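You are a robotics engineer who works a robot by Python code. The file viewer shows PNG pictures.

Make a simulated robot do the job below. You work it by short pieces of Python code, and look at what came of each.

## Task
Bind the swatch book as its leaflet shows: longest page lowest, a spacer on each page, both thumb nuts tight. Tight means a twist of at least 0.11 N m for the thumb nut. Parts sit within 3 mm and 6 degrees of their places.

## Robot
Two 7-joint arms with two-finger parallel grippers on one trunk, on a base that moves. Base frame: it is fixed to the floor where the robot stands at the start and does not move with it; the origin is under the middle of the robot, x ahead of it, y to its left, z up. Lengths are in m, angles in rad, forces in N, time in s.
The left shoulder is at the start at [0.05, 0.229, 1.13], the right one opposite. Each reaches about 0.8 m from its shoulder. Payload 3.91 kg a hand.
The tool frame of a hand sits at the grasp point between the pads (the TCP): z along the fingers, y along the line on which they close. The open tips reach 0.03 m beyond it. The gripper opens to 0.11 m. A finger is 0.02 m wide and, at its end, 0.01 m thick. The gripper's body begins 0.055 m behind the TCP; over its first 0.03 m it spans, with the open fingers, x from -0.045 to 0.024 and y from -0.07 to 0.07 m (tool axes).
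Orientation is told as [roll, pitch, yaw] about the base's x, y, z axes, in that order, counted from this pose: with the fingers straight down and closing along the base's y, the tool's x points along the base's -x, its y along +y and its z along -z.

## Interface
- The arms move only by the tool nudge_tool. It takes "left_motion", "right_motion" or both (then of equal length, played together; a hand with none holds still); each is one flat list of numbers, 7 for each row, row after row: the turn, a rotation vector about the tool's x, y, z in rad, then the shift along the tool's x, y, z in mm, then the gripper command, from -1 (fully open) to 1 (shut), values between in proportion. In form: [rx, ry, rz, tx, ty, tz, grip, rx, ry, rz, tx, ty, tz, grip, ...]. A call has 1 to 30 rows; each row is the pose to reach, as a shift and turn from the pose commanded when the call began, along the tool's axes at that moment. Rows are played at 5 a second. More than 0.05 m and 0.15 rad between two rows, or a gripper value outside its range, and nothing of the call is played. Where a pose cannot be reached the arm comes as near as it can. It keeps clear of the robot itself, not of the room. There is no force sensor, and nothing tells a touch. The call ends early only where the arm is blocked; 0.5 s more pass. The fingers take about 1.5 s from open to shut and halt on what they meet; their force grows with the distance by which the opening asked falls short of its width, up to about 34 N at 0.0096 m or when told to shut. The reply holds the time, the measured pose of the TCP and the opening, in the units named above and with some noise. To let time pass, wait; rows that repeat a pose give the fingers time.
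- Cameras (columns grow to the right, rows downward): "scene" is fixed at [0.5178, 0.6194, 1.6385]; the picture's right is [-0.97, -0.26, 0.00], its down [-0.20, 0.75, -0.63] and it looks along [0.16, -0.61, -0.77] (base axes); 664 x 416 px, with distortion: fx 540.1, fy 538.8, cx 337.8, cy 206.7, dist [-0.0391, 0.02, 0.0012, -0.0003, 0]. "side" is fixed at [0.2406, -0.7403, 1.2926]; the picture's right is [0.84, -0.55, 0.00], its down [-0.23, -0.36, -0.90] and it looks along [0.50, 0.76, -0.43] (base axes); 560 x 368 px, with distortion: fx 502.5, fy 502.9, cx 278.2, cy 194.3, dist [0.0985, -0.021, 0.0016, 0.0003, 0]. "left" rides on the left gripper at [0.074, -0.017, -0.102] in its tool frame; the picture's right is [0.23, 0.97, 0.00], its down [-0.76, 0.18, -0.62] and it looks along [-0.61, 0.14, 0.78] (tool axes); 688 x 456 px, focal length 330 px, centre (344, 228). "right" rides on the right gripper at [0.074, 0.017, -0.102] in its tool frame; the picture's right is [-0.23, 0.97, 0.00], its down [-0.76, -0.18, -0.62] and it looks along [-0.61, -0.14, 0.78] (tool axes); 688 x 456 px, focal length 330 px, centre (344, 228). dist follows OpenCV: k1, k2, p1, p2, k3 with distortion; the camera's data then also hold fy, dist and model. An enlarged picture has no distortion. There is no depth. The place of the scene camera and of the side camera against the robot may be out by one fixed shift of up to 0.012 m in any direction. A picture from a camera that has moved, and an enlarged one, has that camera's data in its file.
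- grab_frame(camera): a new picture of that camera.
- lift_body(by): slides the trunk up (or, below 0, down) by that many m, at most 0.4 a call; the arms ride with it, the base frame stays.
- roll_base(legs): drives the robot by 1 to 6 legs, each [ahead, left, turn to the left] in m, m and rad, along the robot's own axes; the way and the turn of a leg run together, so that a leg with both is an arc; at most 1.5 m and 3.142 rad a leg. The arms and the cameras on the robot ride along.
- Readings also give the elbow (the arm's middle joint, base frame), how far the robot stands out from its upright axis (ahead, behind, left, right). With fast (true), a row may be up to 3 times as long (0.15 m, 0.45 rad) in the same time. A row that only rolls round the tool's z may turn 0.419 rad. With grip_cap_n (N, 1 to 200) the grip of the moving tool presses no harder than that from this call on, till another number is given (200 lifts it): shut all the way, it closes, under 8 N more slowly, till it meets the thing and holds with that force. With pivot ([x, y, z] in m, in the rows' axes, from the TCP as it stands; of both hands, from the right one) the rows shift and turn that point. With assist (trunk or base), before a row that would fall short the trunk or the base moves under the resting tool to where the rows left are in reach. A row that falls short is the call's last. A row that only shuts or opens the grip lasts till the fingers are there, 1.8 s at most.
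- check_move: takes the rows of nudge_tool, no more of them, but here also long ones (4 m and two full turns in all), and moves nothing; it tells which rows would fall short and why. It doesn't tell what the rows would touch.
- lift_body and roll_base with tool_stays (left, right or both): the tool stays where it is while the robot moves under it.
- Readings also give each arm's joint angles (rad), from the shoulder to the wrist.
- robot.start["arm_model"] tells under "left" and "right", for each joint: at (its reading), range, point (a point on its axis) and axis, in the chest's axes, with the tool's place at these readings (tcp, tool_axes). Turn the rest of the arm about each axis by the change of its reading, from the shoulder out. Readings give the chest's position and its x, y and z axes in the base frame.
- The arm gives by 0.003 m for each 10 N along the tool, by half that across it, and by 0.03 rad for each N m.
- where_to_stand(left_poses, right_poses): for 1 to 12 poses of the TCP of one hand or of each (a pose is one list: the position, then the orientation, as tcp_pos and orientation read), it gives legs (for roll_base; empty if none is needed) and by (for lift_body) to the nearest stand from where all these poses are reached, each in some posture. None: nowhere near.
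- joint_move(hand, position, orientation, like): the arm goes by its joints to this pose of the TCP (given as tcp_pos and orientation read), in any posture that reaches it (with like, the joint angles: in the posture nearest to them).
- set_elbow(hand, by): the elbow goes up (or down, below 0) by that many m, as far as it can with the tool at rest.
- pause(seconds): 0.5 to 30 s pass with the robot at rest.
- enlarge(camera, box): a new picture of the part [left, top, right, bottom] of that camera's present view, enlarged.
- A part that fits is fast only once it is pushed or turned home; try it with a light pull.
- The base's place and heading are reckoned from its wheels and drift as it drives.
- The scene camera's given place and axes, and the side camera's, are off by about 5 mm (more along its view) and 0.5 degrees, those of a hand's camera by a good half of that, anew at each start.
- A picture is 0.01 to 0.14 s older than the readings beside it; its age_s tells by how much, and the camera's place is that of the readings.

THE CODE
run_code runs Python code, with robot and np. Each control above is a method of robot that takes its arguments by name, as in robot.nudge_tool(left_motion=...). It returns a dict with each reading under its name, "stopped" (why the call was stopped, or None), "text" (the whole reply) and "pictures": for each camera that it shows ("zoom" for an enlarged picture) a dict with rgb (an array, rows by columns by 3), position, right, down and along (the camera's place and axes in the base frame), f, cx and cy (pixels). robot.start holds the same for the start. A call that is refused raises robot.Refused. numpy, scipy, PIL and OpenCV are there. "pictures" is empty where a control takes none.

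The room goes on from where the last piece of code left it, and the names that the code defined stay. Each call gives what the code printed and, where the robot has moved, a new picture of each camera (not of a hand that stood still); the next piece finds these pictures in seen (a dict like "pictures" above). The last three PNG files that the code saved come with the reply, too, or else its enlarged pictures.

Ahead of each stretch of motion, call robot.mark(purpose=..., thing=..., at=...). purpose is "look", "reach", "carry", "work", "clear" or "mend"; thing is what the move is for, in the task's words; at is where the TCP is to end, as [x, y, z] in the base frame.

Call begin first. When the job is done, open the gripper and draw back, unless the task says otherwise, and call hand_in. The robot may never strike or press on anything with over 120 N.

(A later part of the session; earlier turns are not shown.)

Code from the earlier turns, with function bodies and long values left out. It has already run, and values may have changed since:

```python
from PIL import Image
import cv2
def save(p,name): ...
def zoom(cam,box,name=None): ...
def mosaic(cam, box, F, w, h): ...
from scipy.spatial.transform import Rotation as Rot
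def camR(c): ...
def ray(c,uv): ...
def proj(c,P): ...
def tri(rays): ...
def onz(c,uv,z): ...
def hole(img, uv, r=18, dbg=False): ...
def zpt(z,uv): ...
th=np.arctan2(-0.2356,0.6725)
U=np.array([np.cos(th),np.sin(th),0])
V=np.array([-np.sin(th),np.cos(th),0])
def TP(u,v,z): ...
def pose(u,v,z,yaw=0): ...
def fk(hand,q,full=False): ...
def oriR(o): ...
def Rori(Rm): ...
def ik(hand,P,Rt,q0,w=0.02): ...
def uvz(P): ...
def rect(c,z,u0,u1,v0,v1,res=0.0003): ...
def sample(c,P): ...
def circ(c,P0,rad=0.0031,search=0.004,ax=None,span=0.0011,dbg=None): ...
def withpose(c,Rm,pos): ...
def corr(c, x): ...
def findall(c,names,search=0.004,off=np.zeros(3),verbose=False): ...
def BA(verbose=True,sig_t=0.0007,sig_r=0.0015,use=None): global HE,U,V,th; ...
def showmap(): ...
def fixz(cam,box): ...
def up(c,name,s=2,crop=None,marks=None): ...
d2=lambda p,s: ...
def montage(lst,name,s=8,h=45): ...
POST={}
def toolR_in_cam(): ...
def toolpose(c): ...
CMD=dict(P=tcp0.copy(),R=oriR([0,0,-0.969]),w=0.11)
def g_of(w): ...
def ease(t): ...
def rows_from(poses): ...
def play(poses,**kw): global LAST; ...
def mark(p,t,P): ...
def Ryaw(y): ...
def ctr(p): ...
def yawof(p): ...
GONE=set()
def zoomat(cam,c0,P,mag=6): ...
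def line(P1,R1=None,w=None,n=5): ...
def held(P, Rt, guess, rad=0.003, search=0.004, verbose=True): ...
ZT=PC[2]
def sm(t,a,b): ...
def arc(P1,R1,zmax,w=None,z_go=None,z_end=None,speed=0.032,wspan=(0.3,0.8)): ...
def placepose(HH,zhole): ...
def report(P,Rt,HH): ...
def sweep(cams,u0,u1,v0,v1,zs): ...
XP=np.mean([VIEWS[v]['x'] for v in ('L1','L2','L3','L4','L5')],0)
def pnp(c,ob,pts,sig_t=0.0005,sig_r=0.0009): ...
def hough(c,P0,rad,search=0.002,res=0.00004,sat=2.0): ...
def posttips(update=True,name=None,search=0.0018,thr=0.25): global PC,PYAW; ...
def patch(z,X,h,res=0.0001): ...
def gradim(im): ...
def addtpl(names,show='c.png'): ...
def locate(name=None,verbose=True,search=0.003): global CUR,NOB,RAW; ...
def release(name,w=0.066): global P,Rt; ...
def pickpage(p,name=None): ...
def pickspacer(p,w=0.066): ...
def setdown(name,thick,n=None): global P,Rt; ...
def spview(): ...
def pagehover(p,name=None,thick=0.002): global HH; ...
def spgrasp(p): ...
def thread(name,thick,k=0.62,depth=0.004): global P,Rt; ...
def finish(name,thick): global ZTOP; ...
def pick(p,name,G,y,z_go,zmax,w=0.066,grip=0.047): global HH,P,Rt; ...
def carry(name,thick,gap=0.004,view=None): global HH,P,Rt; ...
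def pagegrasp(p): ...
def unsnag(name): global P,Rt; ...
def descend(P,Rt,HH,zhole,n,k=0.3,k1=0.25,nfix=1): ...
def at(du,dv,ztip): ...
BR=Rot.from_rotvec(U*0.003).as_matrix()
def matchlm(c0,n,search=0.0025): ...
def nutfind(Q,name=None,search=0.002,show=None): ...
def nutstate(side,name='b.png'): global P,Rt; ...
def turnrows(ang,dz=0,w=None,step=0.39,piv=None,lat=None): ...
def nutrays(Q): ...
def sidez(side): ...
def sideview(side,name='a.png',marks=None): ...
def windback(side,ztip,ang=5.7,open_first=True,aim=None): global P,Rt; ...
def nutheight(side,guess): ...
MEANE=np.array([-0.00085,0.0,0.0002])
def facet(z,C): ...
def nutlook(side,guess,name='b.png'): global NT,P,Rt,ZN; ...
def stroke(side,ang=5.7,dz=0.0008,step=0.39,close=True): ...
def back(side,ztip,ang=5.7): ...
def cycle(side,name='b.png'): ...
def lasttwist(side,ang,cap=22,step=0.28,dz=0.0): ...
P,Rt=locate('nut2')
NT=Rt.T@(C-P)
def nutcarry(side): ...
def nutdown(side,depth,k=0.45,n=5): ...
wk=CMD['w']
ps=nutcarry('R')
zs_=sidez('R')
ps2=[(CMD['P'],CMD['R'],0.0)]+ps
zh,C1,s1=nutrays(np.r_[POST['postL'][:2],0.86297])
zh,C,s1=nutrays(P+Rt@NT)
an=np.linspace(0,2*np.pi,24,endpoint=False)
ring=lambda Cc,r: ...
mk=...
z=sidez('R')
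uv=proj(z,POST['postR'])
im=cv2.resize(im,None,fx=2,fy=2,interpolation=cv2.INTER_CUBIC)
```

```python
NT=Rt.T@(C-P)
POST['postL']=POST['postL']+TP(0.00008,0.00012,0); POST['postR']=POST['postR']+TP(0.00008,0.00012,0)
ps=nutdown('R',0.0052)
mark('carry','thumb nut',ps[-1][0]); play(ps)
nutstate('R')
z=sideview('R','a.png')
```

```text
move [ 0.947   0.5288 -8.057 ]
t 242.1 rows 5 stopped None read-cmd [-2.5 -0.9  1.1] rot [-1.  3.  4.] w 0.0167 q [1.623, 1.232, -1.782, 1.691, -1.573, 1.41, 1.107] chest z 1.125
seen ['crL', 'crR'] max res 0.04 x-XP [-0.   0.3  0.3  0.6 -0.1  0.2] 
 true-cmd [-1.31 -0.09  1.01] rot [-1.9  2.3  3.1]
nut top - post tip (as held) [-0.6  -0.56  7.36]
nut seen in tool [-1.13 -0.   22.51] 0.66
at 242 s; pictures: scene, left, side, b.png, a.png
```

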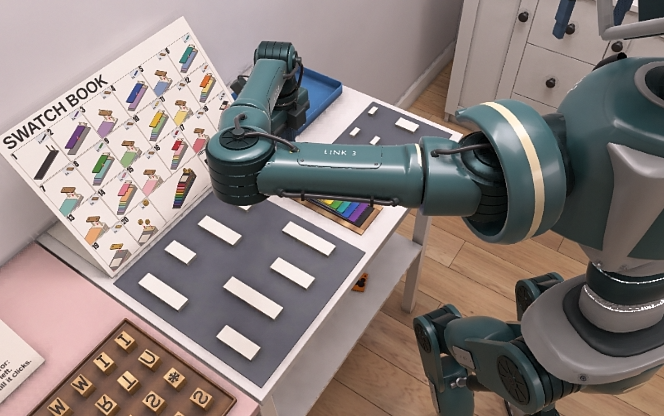

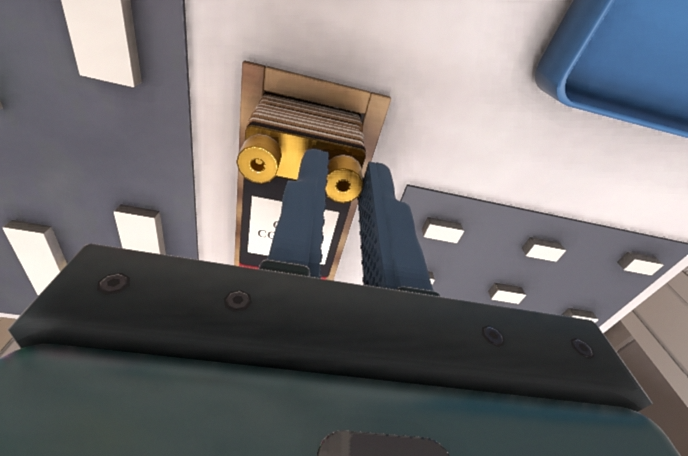

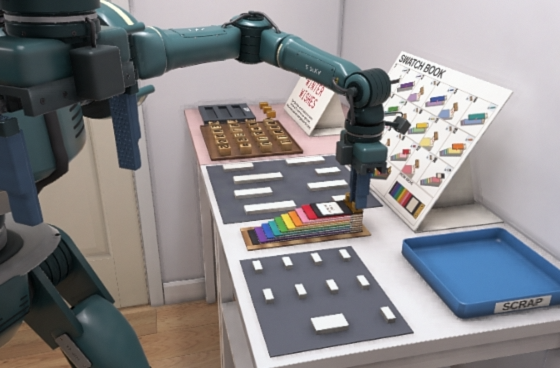

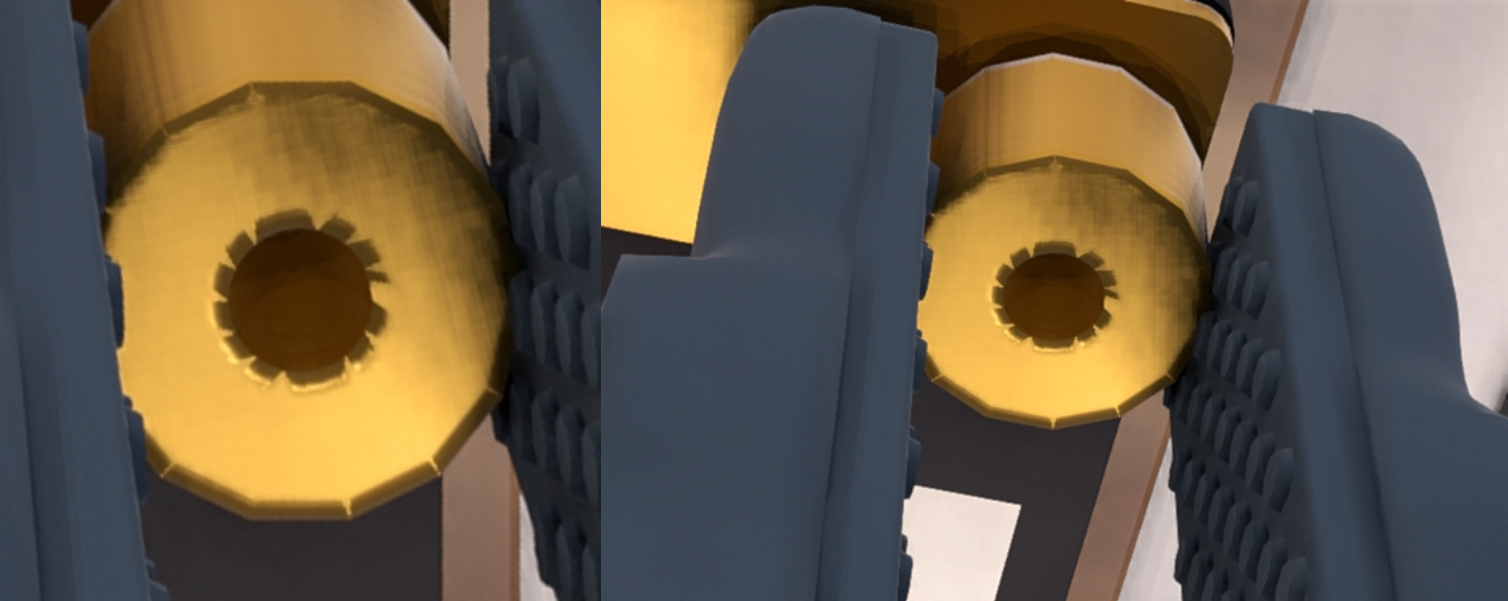

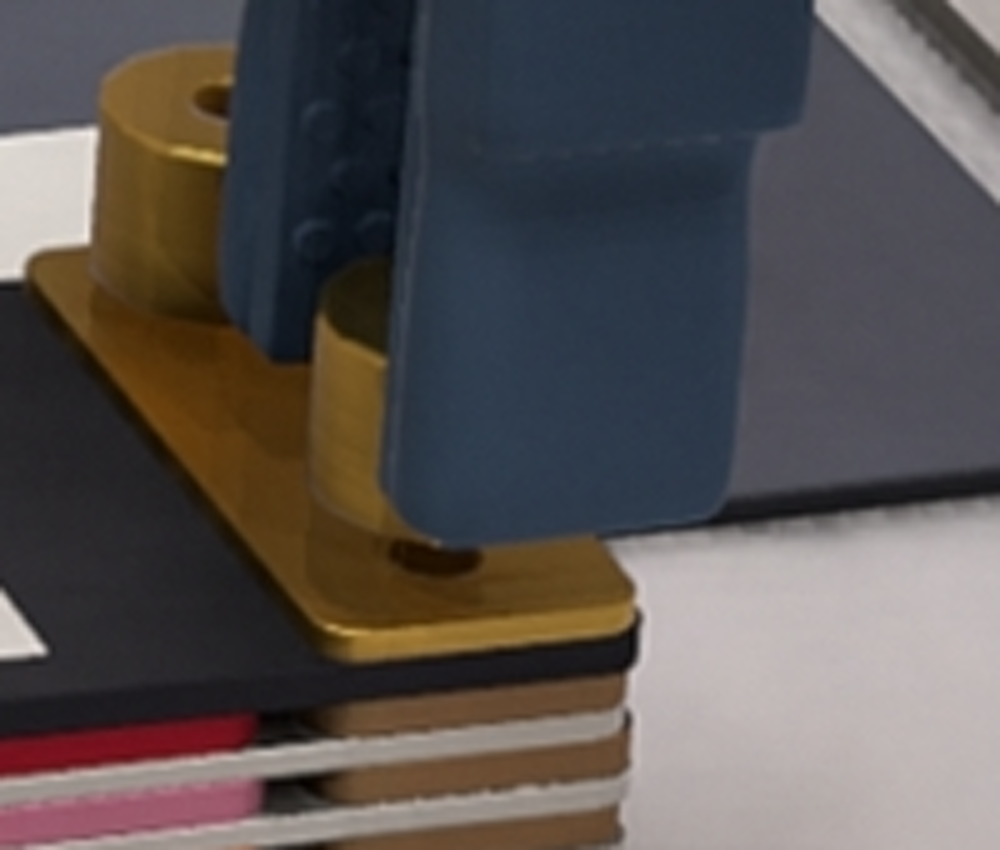

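```python
print([ (j['range']) for j in robot.start['arm_model']['left']['joints']][-1] if isinstance(robot.start['arm_model']['left'],dict) and 'joints' in robot.start['arm_model']['left'] else robot.start['arm_model']['left'])
NT=np.array([-0.0011,0.0,0.0225])
T=POST['postR']-TP(*MEANE); lat=T-(CMD['P']+CMD['R']@np.array([NT[0],0,0])); lat[2]=0; print('lat',uvz(lat)*1000)
ps=turnrows(3.92,dz=0.0014,piv=NT)
ps=[(p_+lat*min(1,(i+1)/3),R_,w_) for i,(p_,R_,w_) in enumerate(ps)]
mark('work','thumb nut',ps[-1][0]); play(ps)
z=sideview('R','a.png')
```

```text
{'at': [1.87134, 0.81332, -1.47829, 2.00992, -1.24704, 1.75877, -1.90276], 'range': [[-1.15192, 2.96706], [-0.40143, 2.56563], [-2.56563, 2.56563], [0.03491, 2.51327], [-2.86234, 2.86234], [-2.00713, 2.00713], [-3.00197, 3.00197]], 'point': [[0.05, 0.1646, 0.0], [0.05, 0.229, 0.0], [0.111, 0.2966, 0.0189], [0.2667, 0.4405, 0.0691], [0.3151, 0.3588, 0.0934], [0.3808, 0.1694, 0.1315], [0.3808, 0.1694, 0.0765]], 'axis': [[0.0, -1.0, 0.0], [-0.2961, 0.0, 0.9552], [-0.6563, -0.7265, -0.2035], [0.3589, -0.0634, -0.9312], [-0.3217, 0.9281, -0.1872], [0.9448, 0.3275, 0.0003], [-0.0004, 0.0003, 1.0]], 'slides': [False, False, False, False, False, False, False], 'tcp': [0.3808, 0.1694, -0.0585], 'tool_axes': [[-1.0, -0.0018, -0.0004], [-0.0018, 1.0, -0.0003], [0.0004, -0.0003, -1.0]]}
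lat [-0.1451  0.3912  0.    ]
t 245.1 rows 12 stopped None read-cmd [-2.  -0.2  1.2] rot [ 1. -2. -6.] w 0.0167 q [1.593, 1.237, -1.758, 1.696, -1.585, 1.41, -2.817] chest z 1.1284
at 245 s; pictures: scene, left, side, a.png
```

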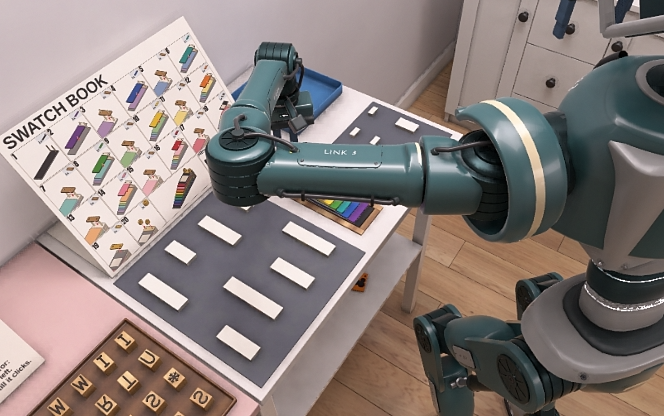

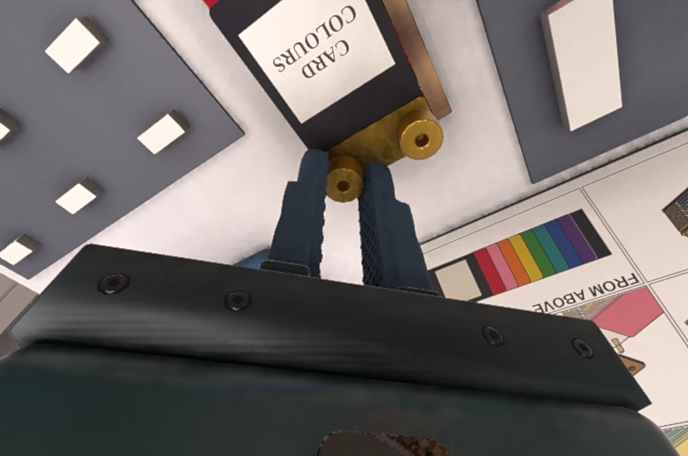

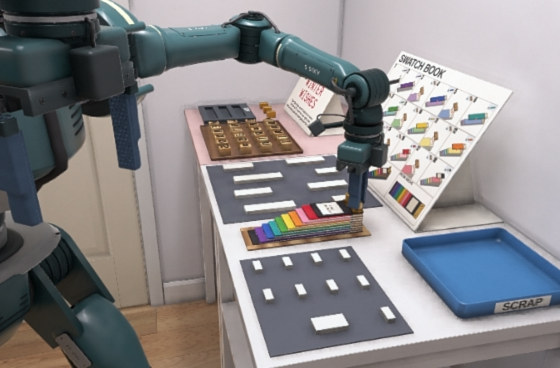

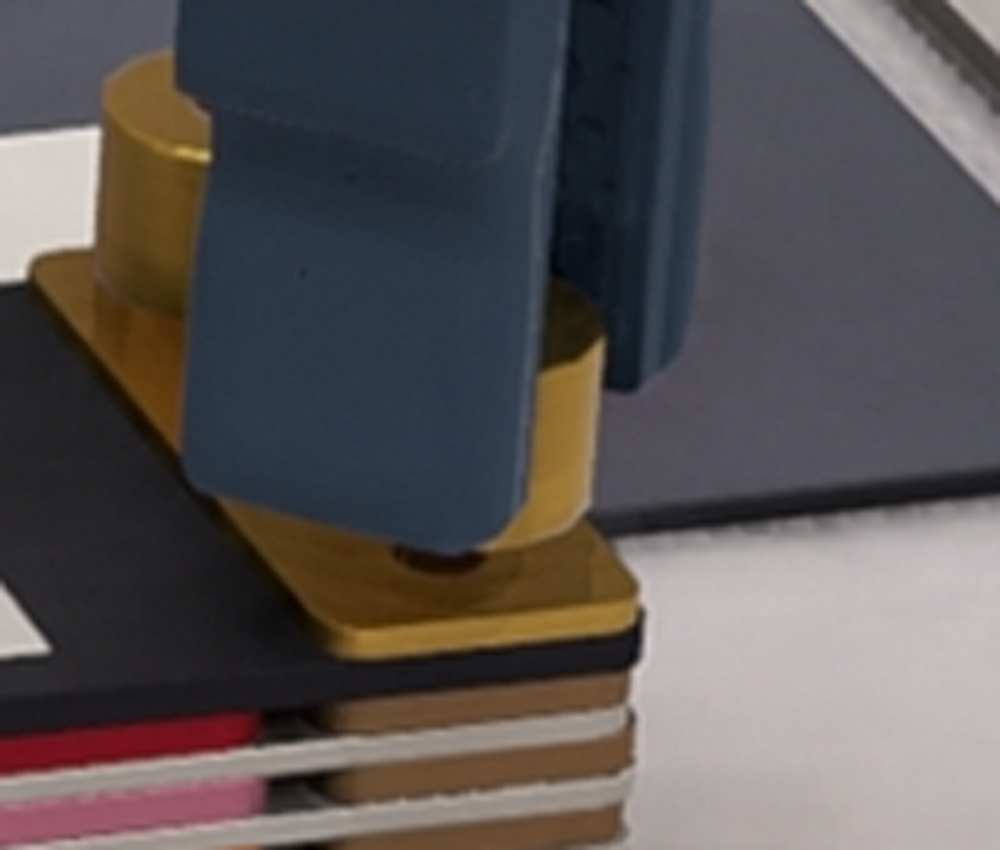

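```python
back('R',0.8556)
im=nutlook('R',0.0066)
z=sideview('R','a.png')
```

```text
t 249.0 rows 16 stopped None read-cmd [-3.1  0.6 -0.1] rot [-0. -2.  1.] w 0.0256 q [1.604, 1.232, -1.785, 1.691, -1.585, 1.393, 2.89] chest z 1.1304
nut top above post tip 6.38 underside above plate 4.08 sideways -0.06 inl 1.0
nut in tool [ 0.15 -0.   19.73] 0.88 hand - nut [-0.01 -0.22 19.73] corner phase [20.    0.36]
at 249 s; pictures: scene, left, side, b.png, a.png
```

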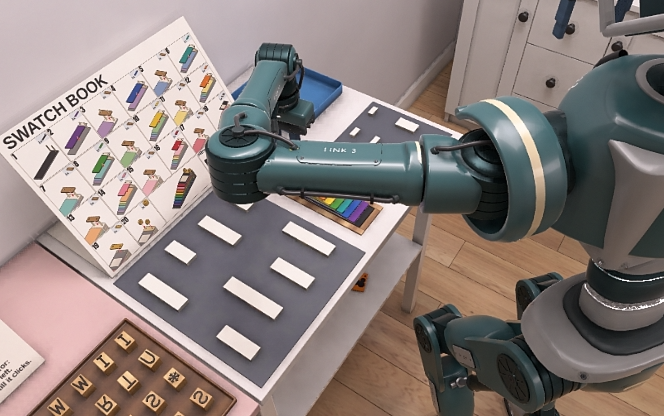

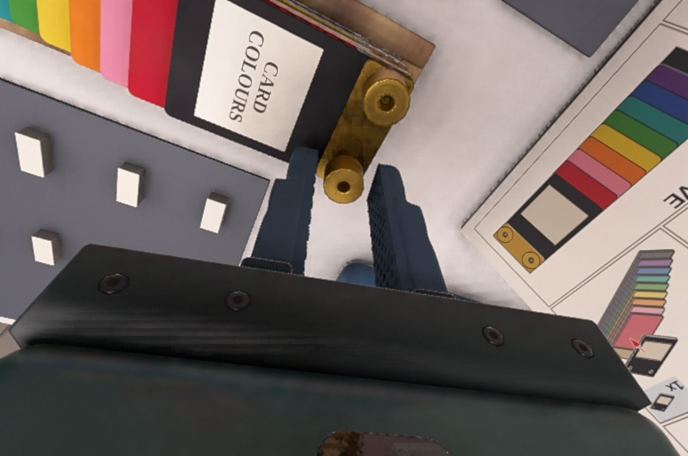

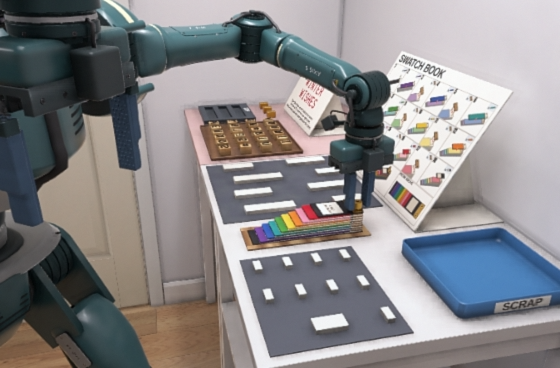

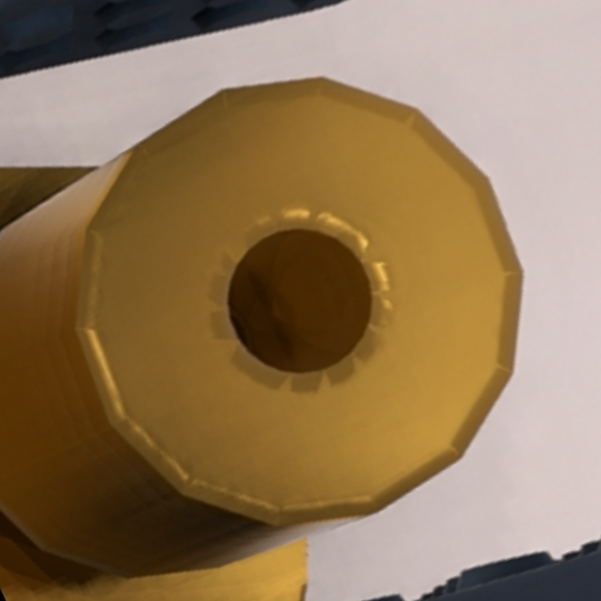

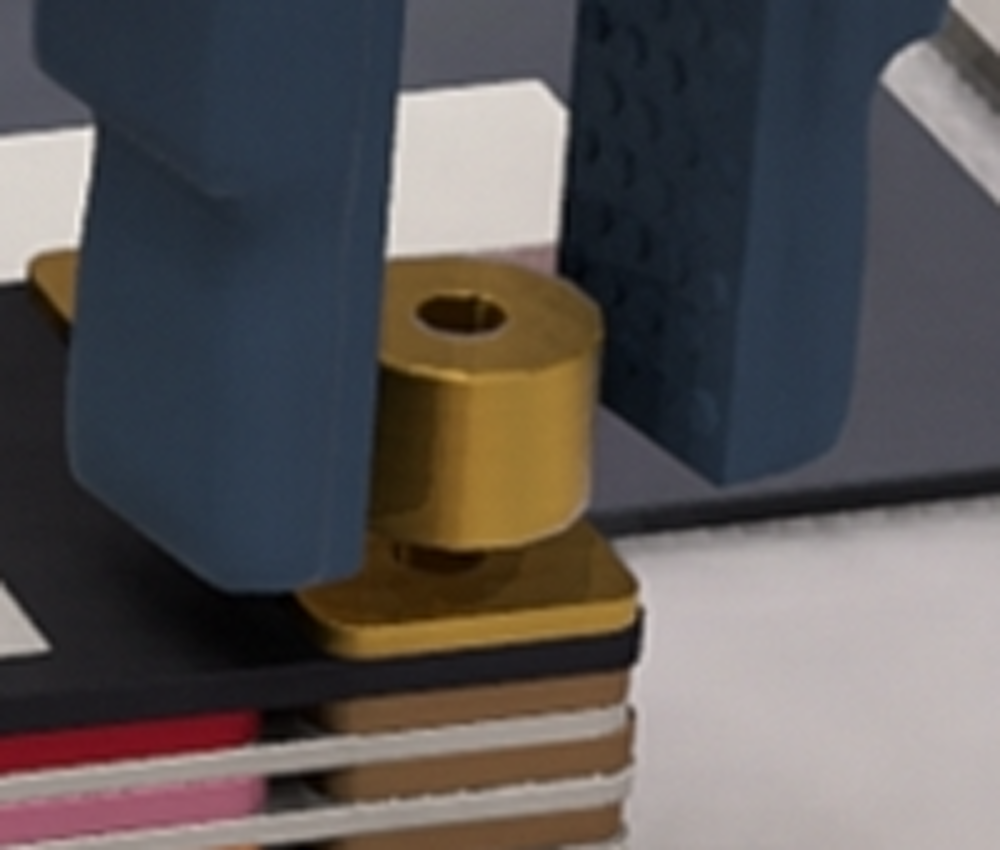

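```python
for k in range(2):
    dz_,sl_=cycle('R')
    if dz_<0.0006 or abs(sl_)>4: print('check'); break
z=sideview('R','a.png')
```

```text
t 253.2 rows 17 stopped None read-cmd [-1.7 -0.9 -0. ] rot [-5. -6.  2.] w 0.0166 q [1.602, 1.236, -1.778, 1.696, -1.587, 1.391, -2.808] chest z 1.1277
t 257.0 rows 16 stopped None read-cmd [-0.9  2.4 -0.6] rot [-1.  2. -2.] w 0.0254 q [1.597, 1.237, -1.77, 1.693, -1.585, 1.398, 2.883] chest z 1.1282
nut top above post tip 5.5 underside above plate 3.21 sideways 0.03 inl 0.89
nut in tool [-1.52 -0.5  20.53] 0.88 hand - nut [ 0.14  1.58 20.53] corner phase [3.25 0.37]
>>> went down 0.88 phase off by 1.3
t 261.5 rows 17 stopped None read-cmd [-2.2  0.1 -0. ] rot [-2. -1. -3.] w 0.0168 q [1.6, 1.239, -1.784, 1.7, -1.587, 1.388, -2.812] chest z 1.1295
t 265.5 rows 16 stopped None read-cmd [-1.9  1.1  0.6] rot [-3. -1.  3.] w 0.026 q [1.609, 1.236, -1.791, 1.695, -1.583, 1.386, 2.89] chest z 1.1279
nut top above post tip 4.78 underside above plate 2.49 sideways -0.75 inl 1.0
nut in tool [-0.53 -0.71 20.2 ] 0.87 hand - nut [ 0.52  0.68 20.2 ] corner phase [12.25  0.38]
>>> went down 0.72 phase off by 1.3
at 265 s; pictures: scene, side, b.png, a.png
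```

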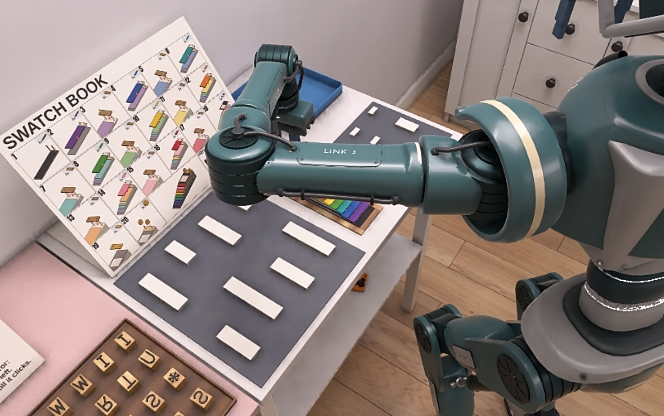

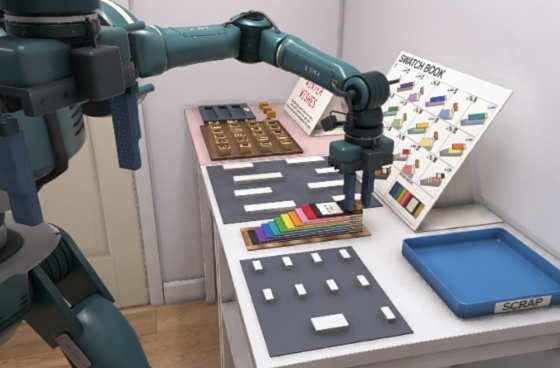

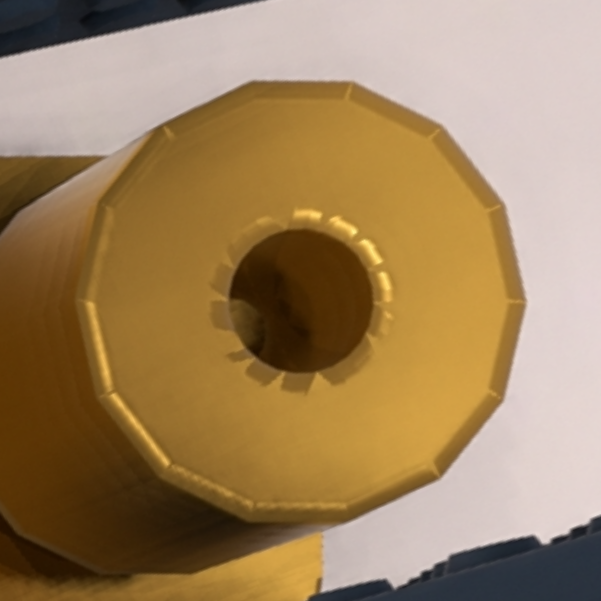

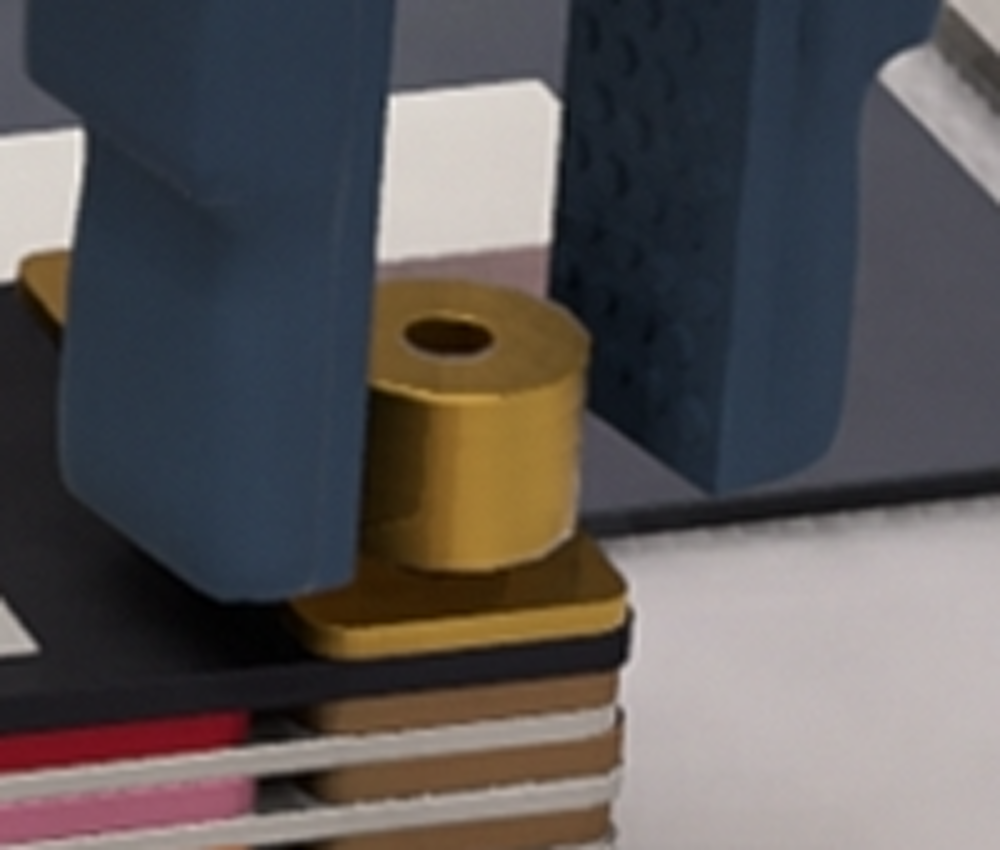

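```python
sh=TP(-0.0008,0,0); POST['postL']=POST['postL']+sh; POST['postR']=POST['postR']+sh
def shots(n=3):
    cs=[robot.grab_frame(camera='left') for i in range(n)]
    c=cs[-1]['pictures']['left']; g=np.mean([cv2.cvtColor(x['pictures']['left']['rgb'],cv2.COLOR_RGB2GRAY).astype(np.float32) for x in cs],0)
    q=[x.get('left_joint angles') for x in cs]
    return corr(c,XP),g,q
def springback(A,B):
    from scipy.optimize import least_squares
    c,g0,_=A; g1=B[1]; m=np.zeros(g0.shape,np.uint8); yy,xx=np.mgrid[:456,:688]
    m[(yy<225+xx*0.13)&(yy>8)&(xx>8)&(xx<680)&((xx<225)|(xx>470))]=255
    a=g0.astype(np.uint8); b=g1.astype(np.uint8)
    p0=cv2.goodFeaturesToTrack(a,200,0.02,6,mask=m); p1,st,er=cv2.calcOpticalFlowPyrLK(a,b,p0,None,winSize=(17,17),maxLevel=2,criteria=(3,50,1e-3))
    p0=p0[st[:,0]==1,0]; p1=p1[st[:,0]==1,0]; X=[]
    for uv in p0:
        o,d=ray(c,uv); X.append(o+d*(0.803-o[2])/d[2])
    X=np.array(X); O=CMD['P']
    def f(x):
        Y=(X-O-x[3:])@Rot.from_rotvec(x[:3]).as_matrix()+O
        return (np.array([proj(c,y) for y in Y])-p1).ravel()
    r=least_squares(f,np.zeros(6),loss='cauchy',f_scale=0.1,x_scale=[1e-3]*3+[1e-4]*3)
    print('hand moved: turn mrad',(uvz(r.x[:3])*1000).round(2),'shift mm',(uvz(r.x[3:])*1000).round(2),'n',len(X),'med res',np.median(np.abs(r.fun)).round(3))
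    return r.x
z0=ZN; stroke('R'); A_=shots()
mark('work','thumb nut',CMD['P']); play([(CMD['P'],CMD['R'],0.026)]); B_=shots()
springback(A_,B_); print(A_[2],B_[2])
ps=windback('R',0.8534,5.7,open_first=False); mark('work','thumb nut',ps[-1][0]); play(ps)
im=nutlook('R',0.0041); print('down',(z0-ZN)*1000)
z=sideview('R','a.png')
```

```text
t 269.7 rows 17 stopped None read-cmd [-3.2  1.5  0.5] rot [ 2. -1. -3.] w 0.0168 q [1.618, 1.234, -1.805, 1.696, -1.581, 1.384, -2.812] chest z 1.1279
t 270.3 rows 1 stopped None read-cmd [-3.3  1.7  0.3] rot [ 2. -1. -3.] w 0.0252 q [1.616, 1.234, -1.805, 1.696, -1.581, 1.384, -2.812] chest z 1.1281
hand moved: turn mrad [ -0.72  -1.25 -13.03] shift mm [-0.54  0.33 -0.31] n 65 med res 0.162
[None, None, None] [None, None, None]
t 273.9 rows 15 stopped None read-cmd [-1.9  1.3 -0.8] rot [1. 1. 4.] w 0.0252 q [1.595, 1.236, -1.782, 1.693, -1.588, 1.388, 2.892] chest z 1.1299
nut top above post tip 4.29 underside above plate 2.0 sideways -0.03 inl 0.93
nut in tool [-1.24 -0.71 19.72] 0.83 hand - nut [ 0.39  1.28 19.73] corner phase [23.75  0.39]
down 0.4842611344457737
at 274 s; pictures: scene, side, b.png, a.png
```

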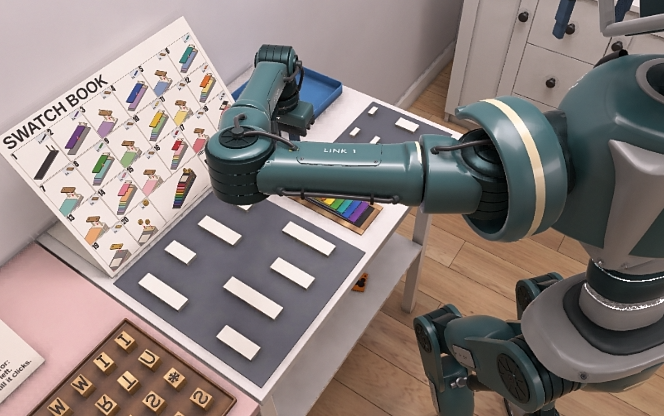

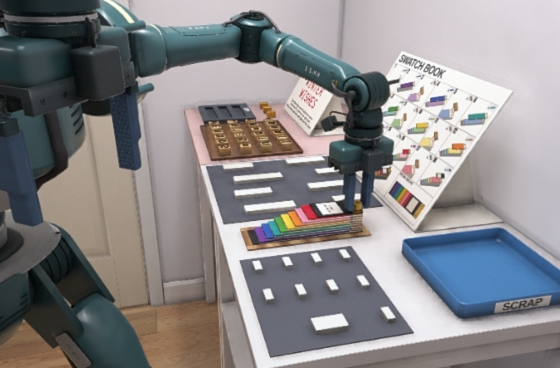

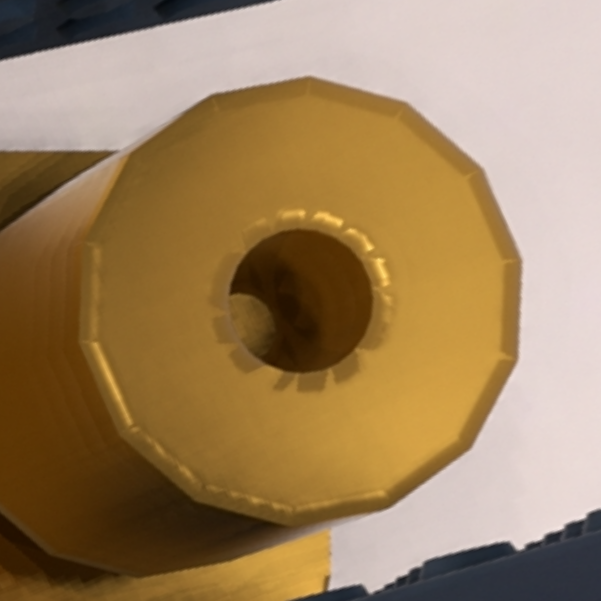

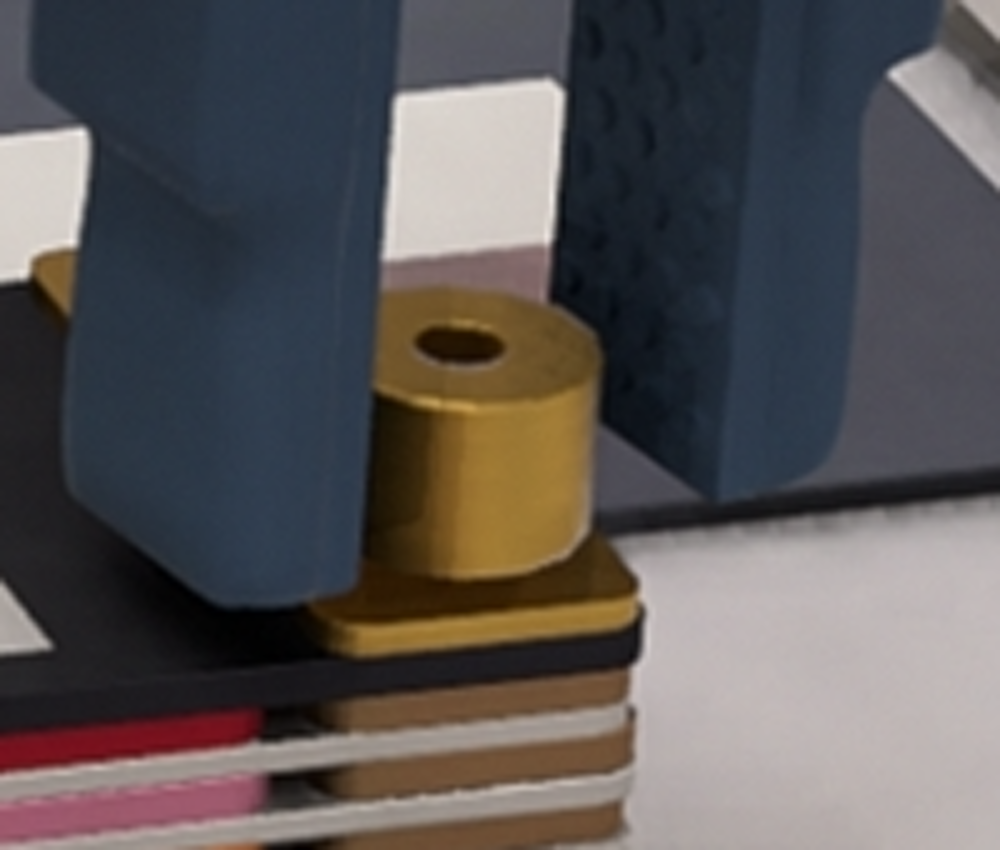

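```python
def parallax(side,guess,name=None):
    zh,C,s1=nutrays(np.r_[POST['post'+side][:2],ZT+guess])
    Qt,st=hough(zh,np.r_[C[:2],ZT],0.0015,0.0007,res=0.00003)
    o=np.array(zh['position']); d=C-o; t=((Qt-o)[:2]@d[:2])/(d[:2]@d[:2]); X=o+d*t
    print(side,'tip',(uvz(Qt)*1000).round(2),round(st,2),'nut centre',(uvz(C)*1000).round(2),'nut top above tip',round((X[2]-ZT)*1000,2),'phase',np.round(facet(zh,C),2))
    if name:
        im=cv2.resize(zh['rgb'],None,fx=2,fy=2,interpolation=cv2.INTER_CUBIC)
        for a in np.linspace(0,2*np.pi,16,endpoint=False):
            for Q_,r_,col in ((Qt,0.0015,(255,0,0)),(C,0.00288,(0,0,255))):
                q=proj(zh,Q_+r_*(np.cos(a)*U+np.sin(a)*V)); cv2.circle(im,(int(round(q[0]*2+0.5)),int(round(q[1]*2+0.5))),1,col,-1)
        Image.fromarray(im).save(name)
    return C,X[2]
parallax('R',0.0042,'a.png'); parallax('L',0.0038,'b.png')
print(uvz(POST['postR'])*1000,uvz(POST['postL'])*1000)
d_=np.dstack([A_[1],B_[1],B_[1]]).astype(np.uint8); Image.fromarray(cv2.resize(d_,None,fx=2,fy=2,interpolation=cv2.INTER_CUBIC)).save('c.png')
```

```text
R tip [814.76 162.33 859.21] 0.28 nut centre [814.85 162.18 863.41] nut top above tip 4.48 phase [24.    0.38]
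L tip [814.57 200.43 859.21] 0.66 nut centre [814.66 200.37 863.01] nut top above tip 4.09 phase [15.75  0.39]
[814.15   161.18   859.2089] [814.06   199.17   859.2089]
at 274 s; pictures: a.png, b.png, c.png
```

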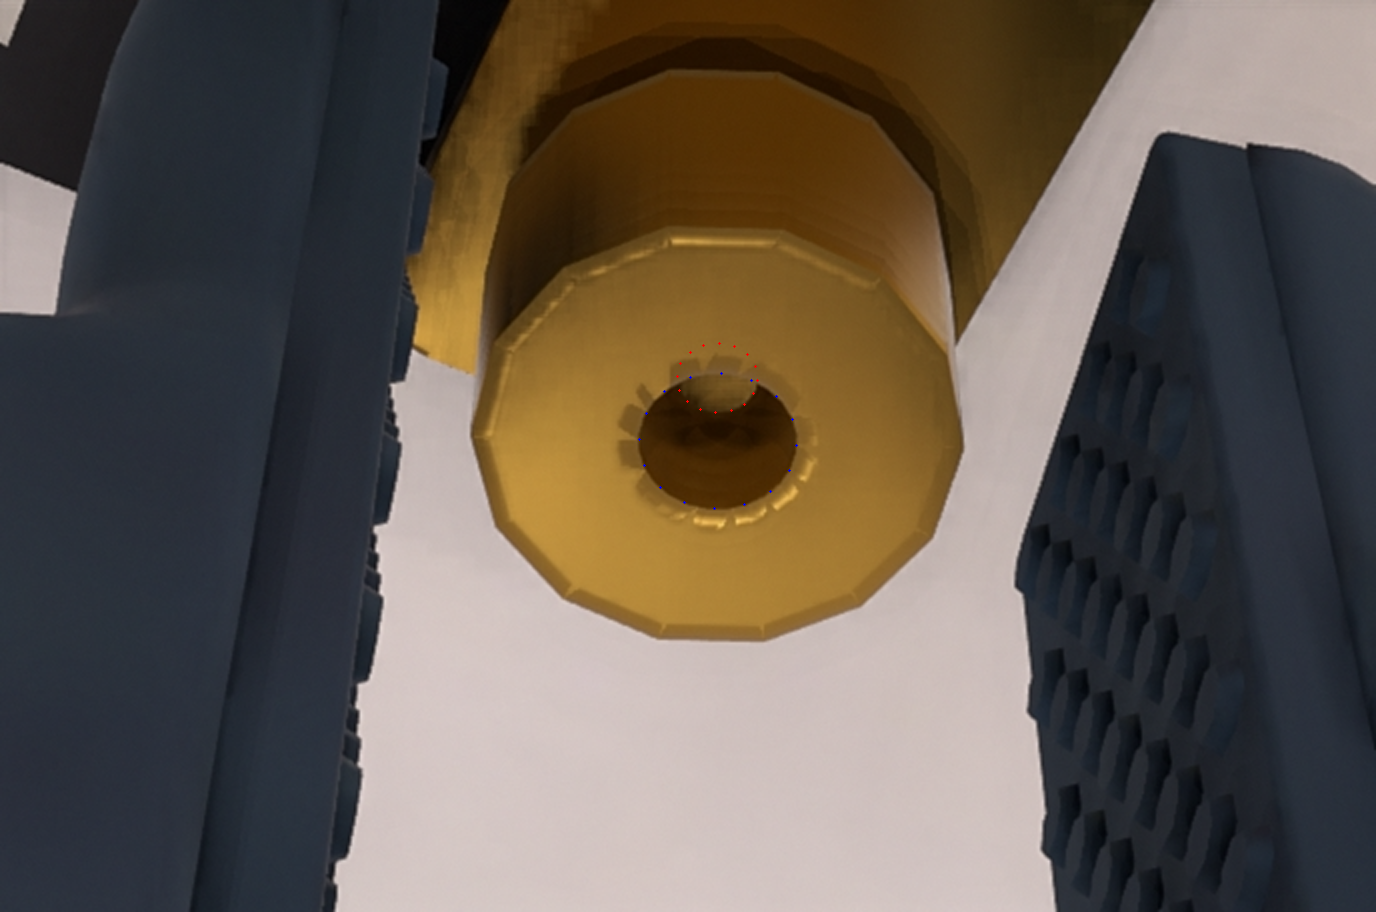

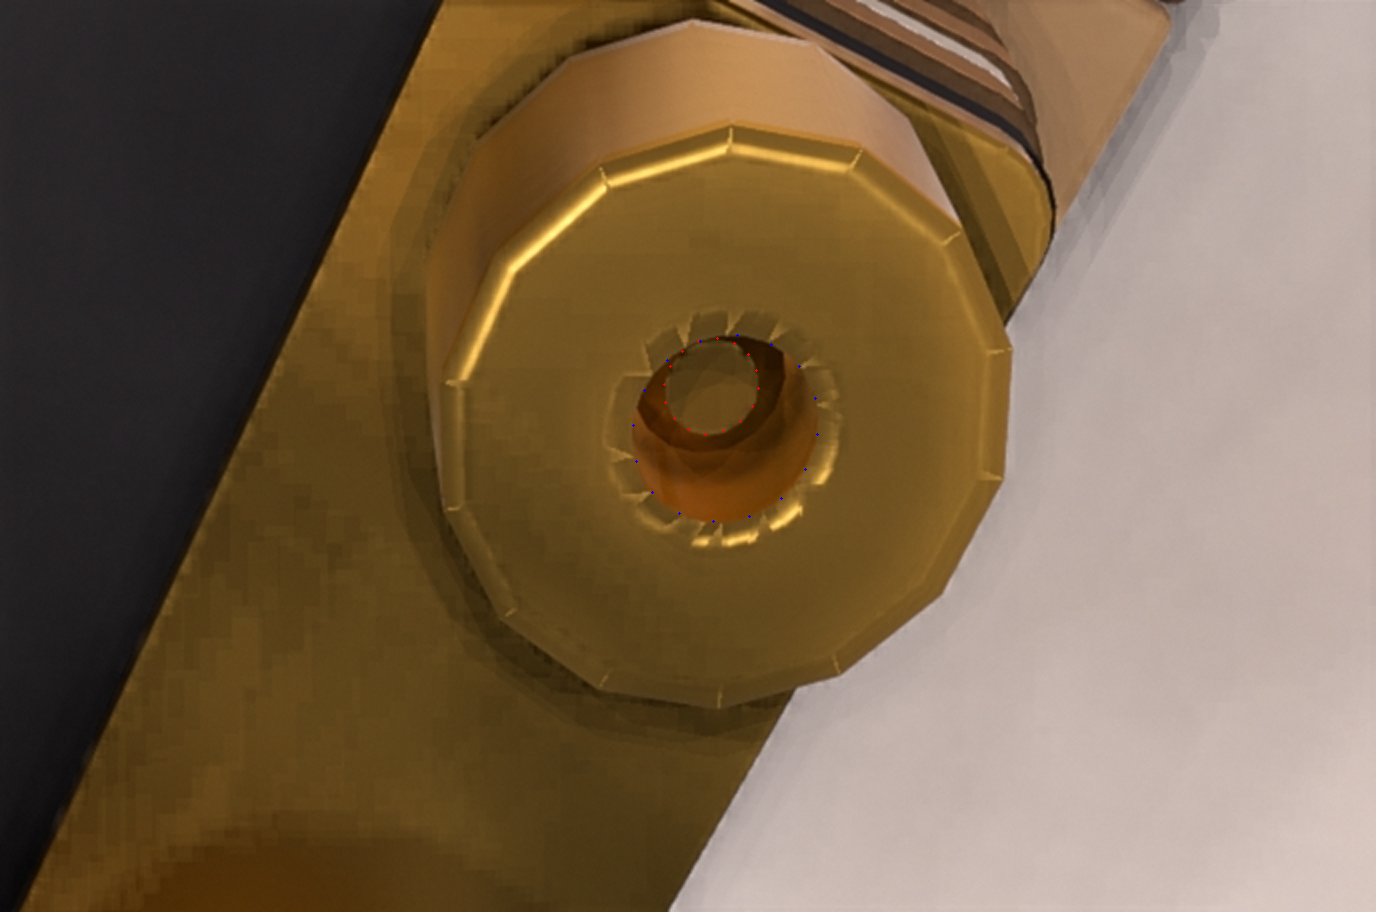

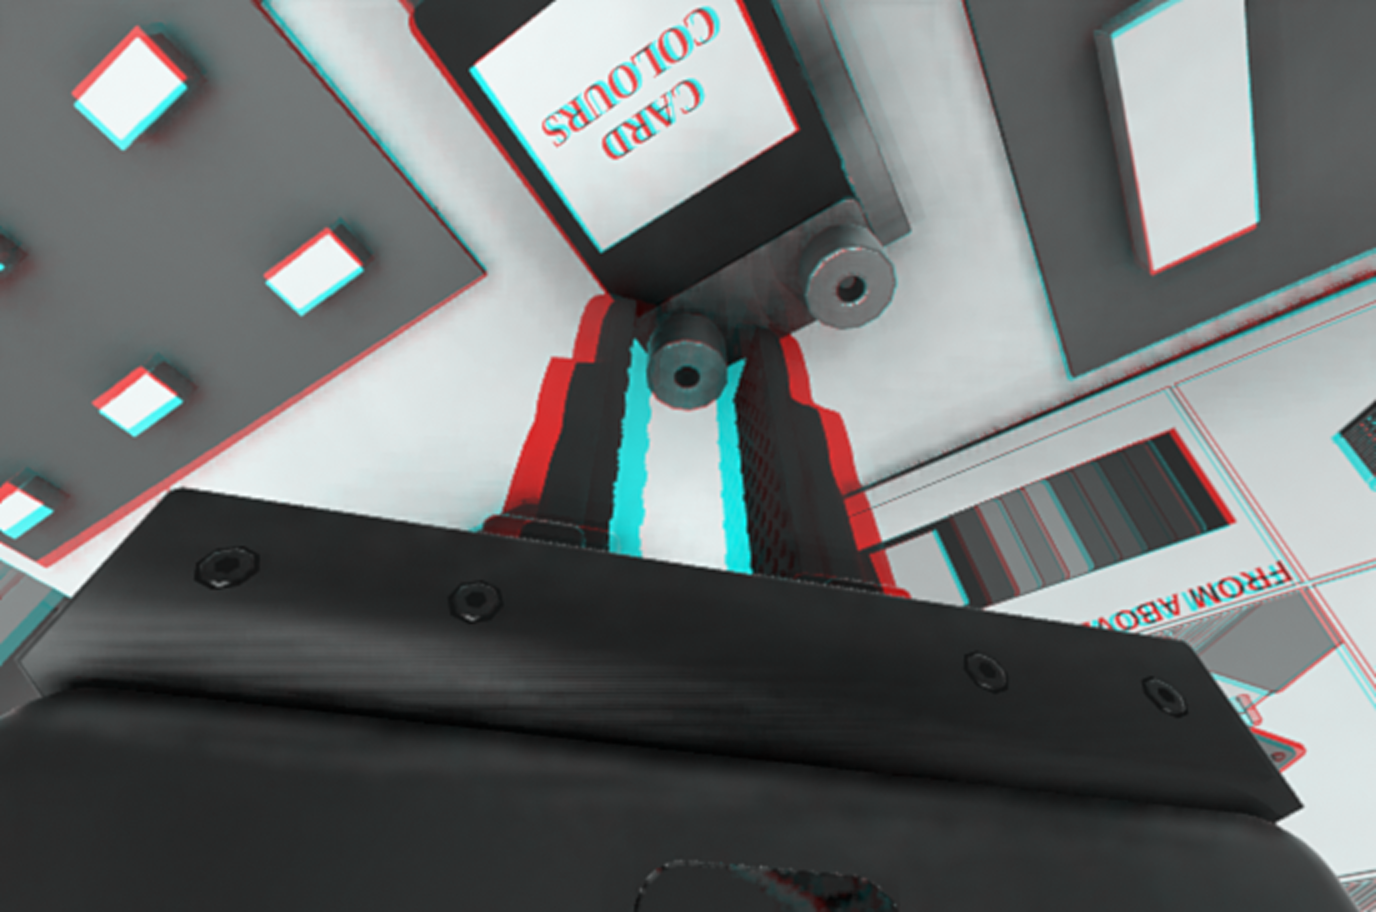

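```python
sh=TP(0.0004,0.0006,0); POST['postL']=POST['postL']+sh; POST['postR']=POST['postR']+sh
r=lasttwist('R',5.3,cap=22,step=0.36,dz=0.0005)
S=[]
for i in range(4):
    x=robot.grab_frame(camera='left'); c=x['pictures']['left']; print({k:v for k,v in c.items() if k in('age_s',)},x['text'][:100].replace('\n',' '))
    S.append((corr(c,XP),cv2.cvtColor(c['rgb'],cv2.COLOR_RGB2GRAY).astype(np.float32),None))
for i in range(1,4): springback(S[0],S[i])
P,Rt=locate('nut',verbose=False)
parallax('R',0.0038,'a.png'); parallax('L',0.0038,'b.png')
```

```text
t 278.3 rows 17 stopped None read-cmd [-2.8  0.2 -0.2] rot [-0.  5. -5.] w 0.017 q [1.588, 1.239, -1.775, 1.695, -1.583, 1.388, -2.419] chest z 1.1303
{'age_s': 0.109} taken
{'age_s': 0.109} taken
{'age_s': 0.109} taken
{'age_s': 0.109} taken
hand moved: turn mrad [-1.78  0.03 -0.45] shift mm [0.04 0.31 0.18] n 56 med res 0.107
hand moved: turn mrad [-1.07 -0.01 -0.26] shift mm [0.03 0.19 0.09] n 56 med res 0.064
hand moved: turn mrad [-0.71 -0.03 -0.14] shift mm [0.03 0.12 0.04] n 58 med res 0.054
R tip [812.78 162.83 859.21] 0.2 nut centre [812.9  162.83 863.01] nut top above tip 3.99 phase [16.    0.31]
L tip [813.36 200.91 859.21] 0.39 nut centre [813.51 200.97 863.01] nut top above tip 4.05 phase [13.75  0.38]
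at 278 s; pictures: scene, left, side, a.png, b.png
```

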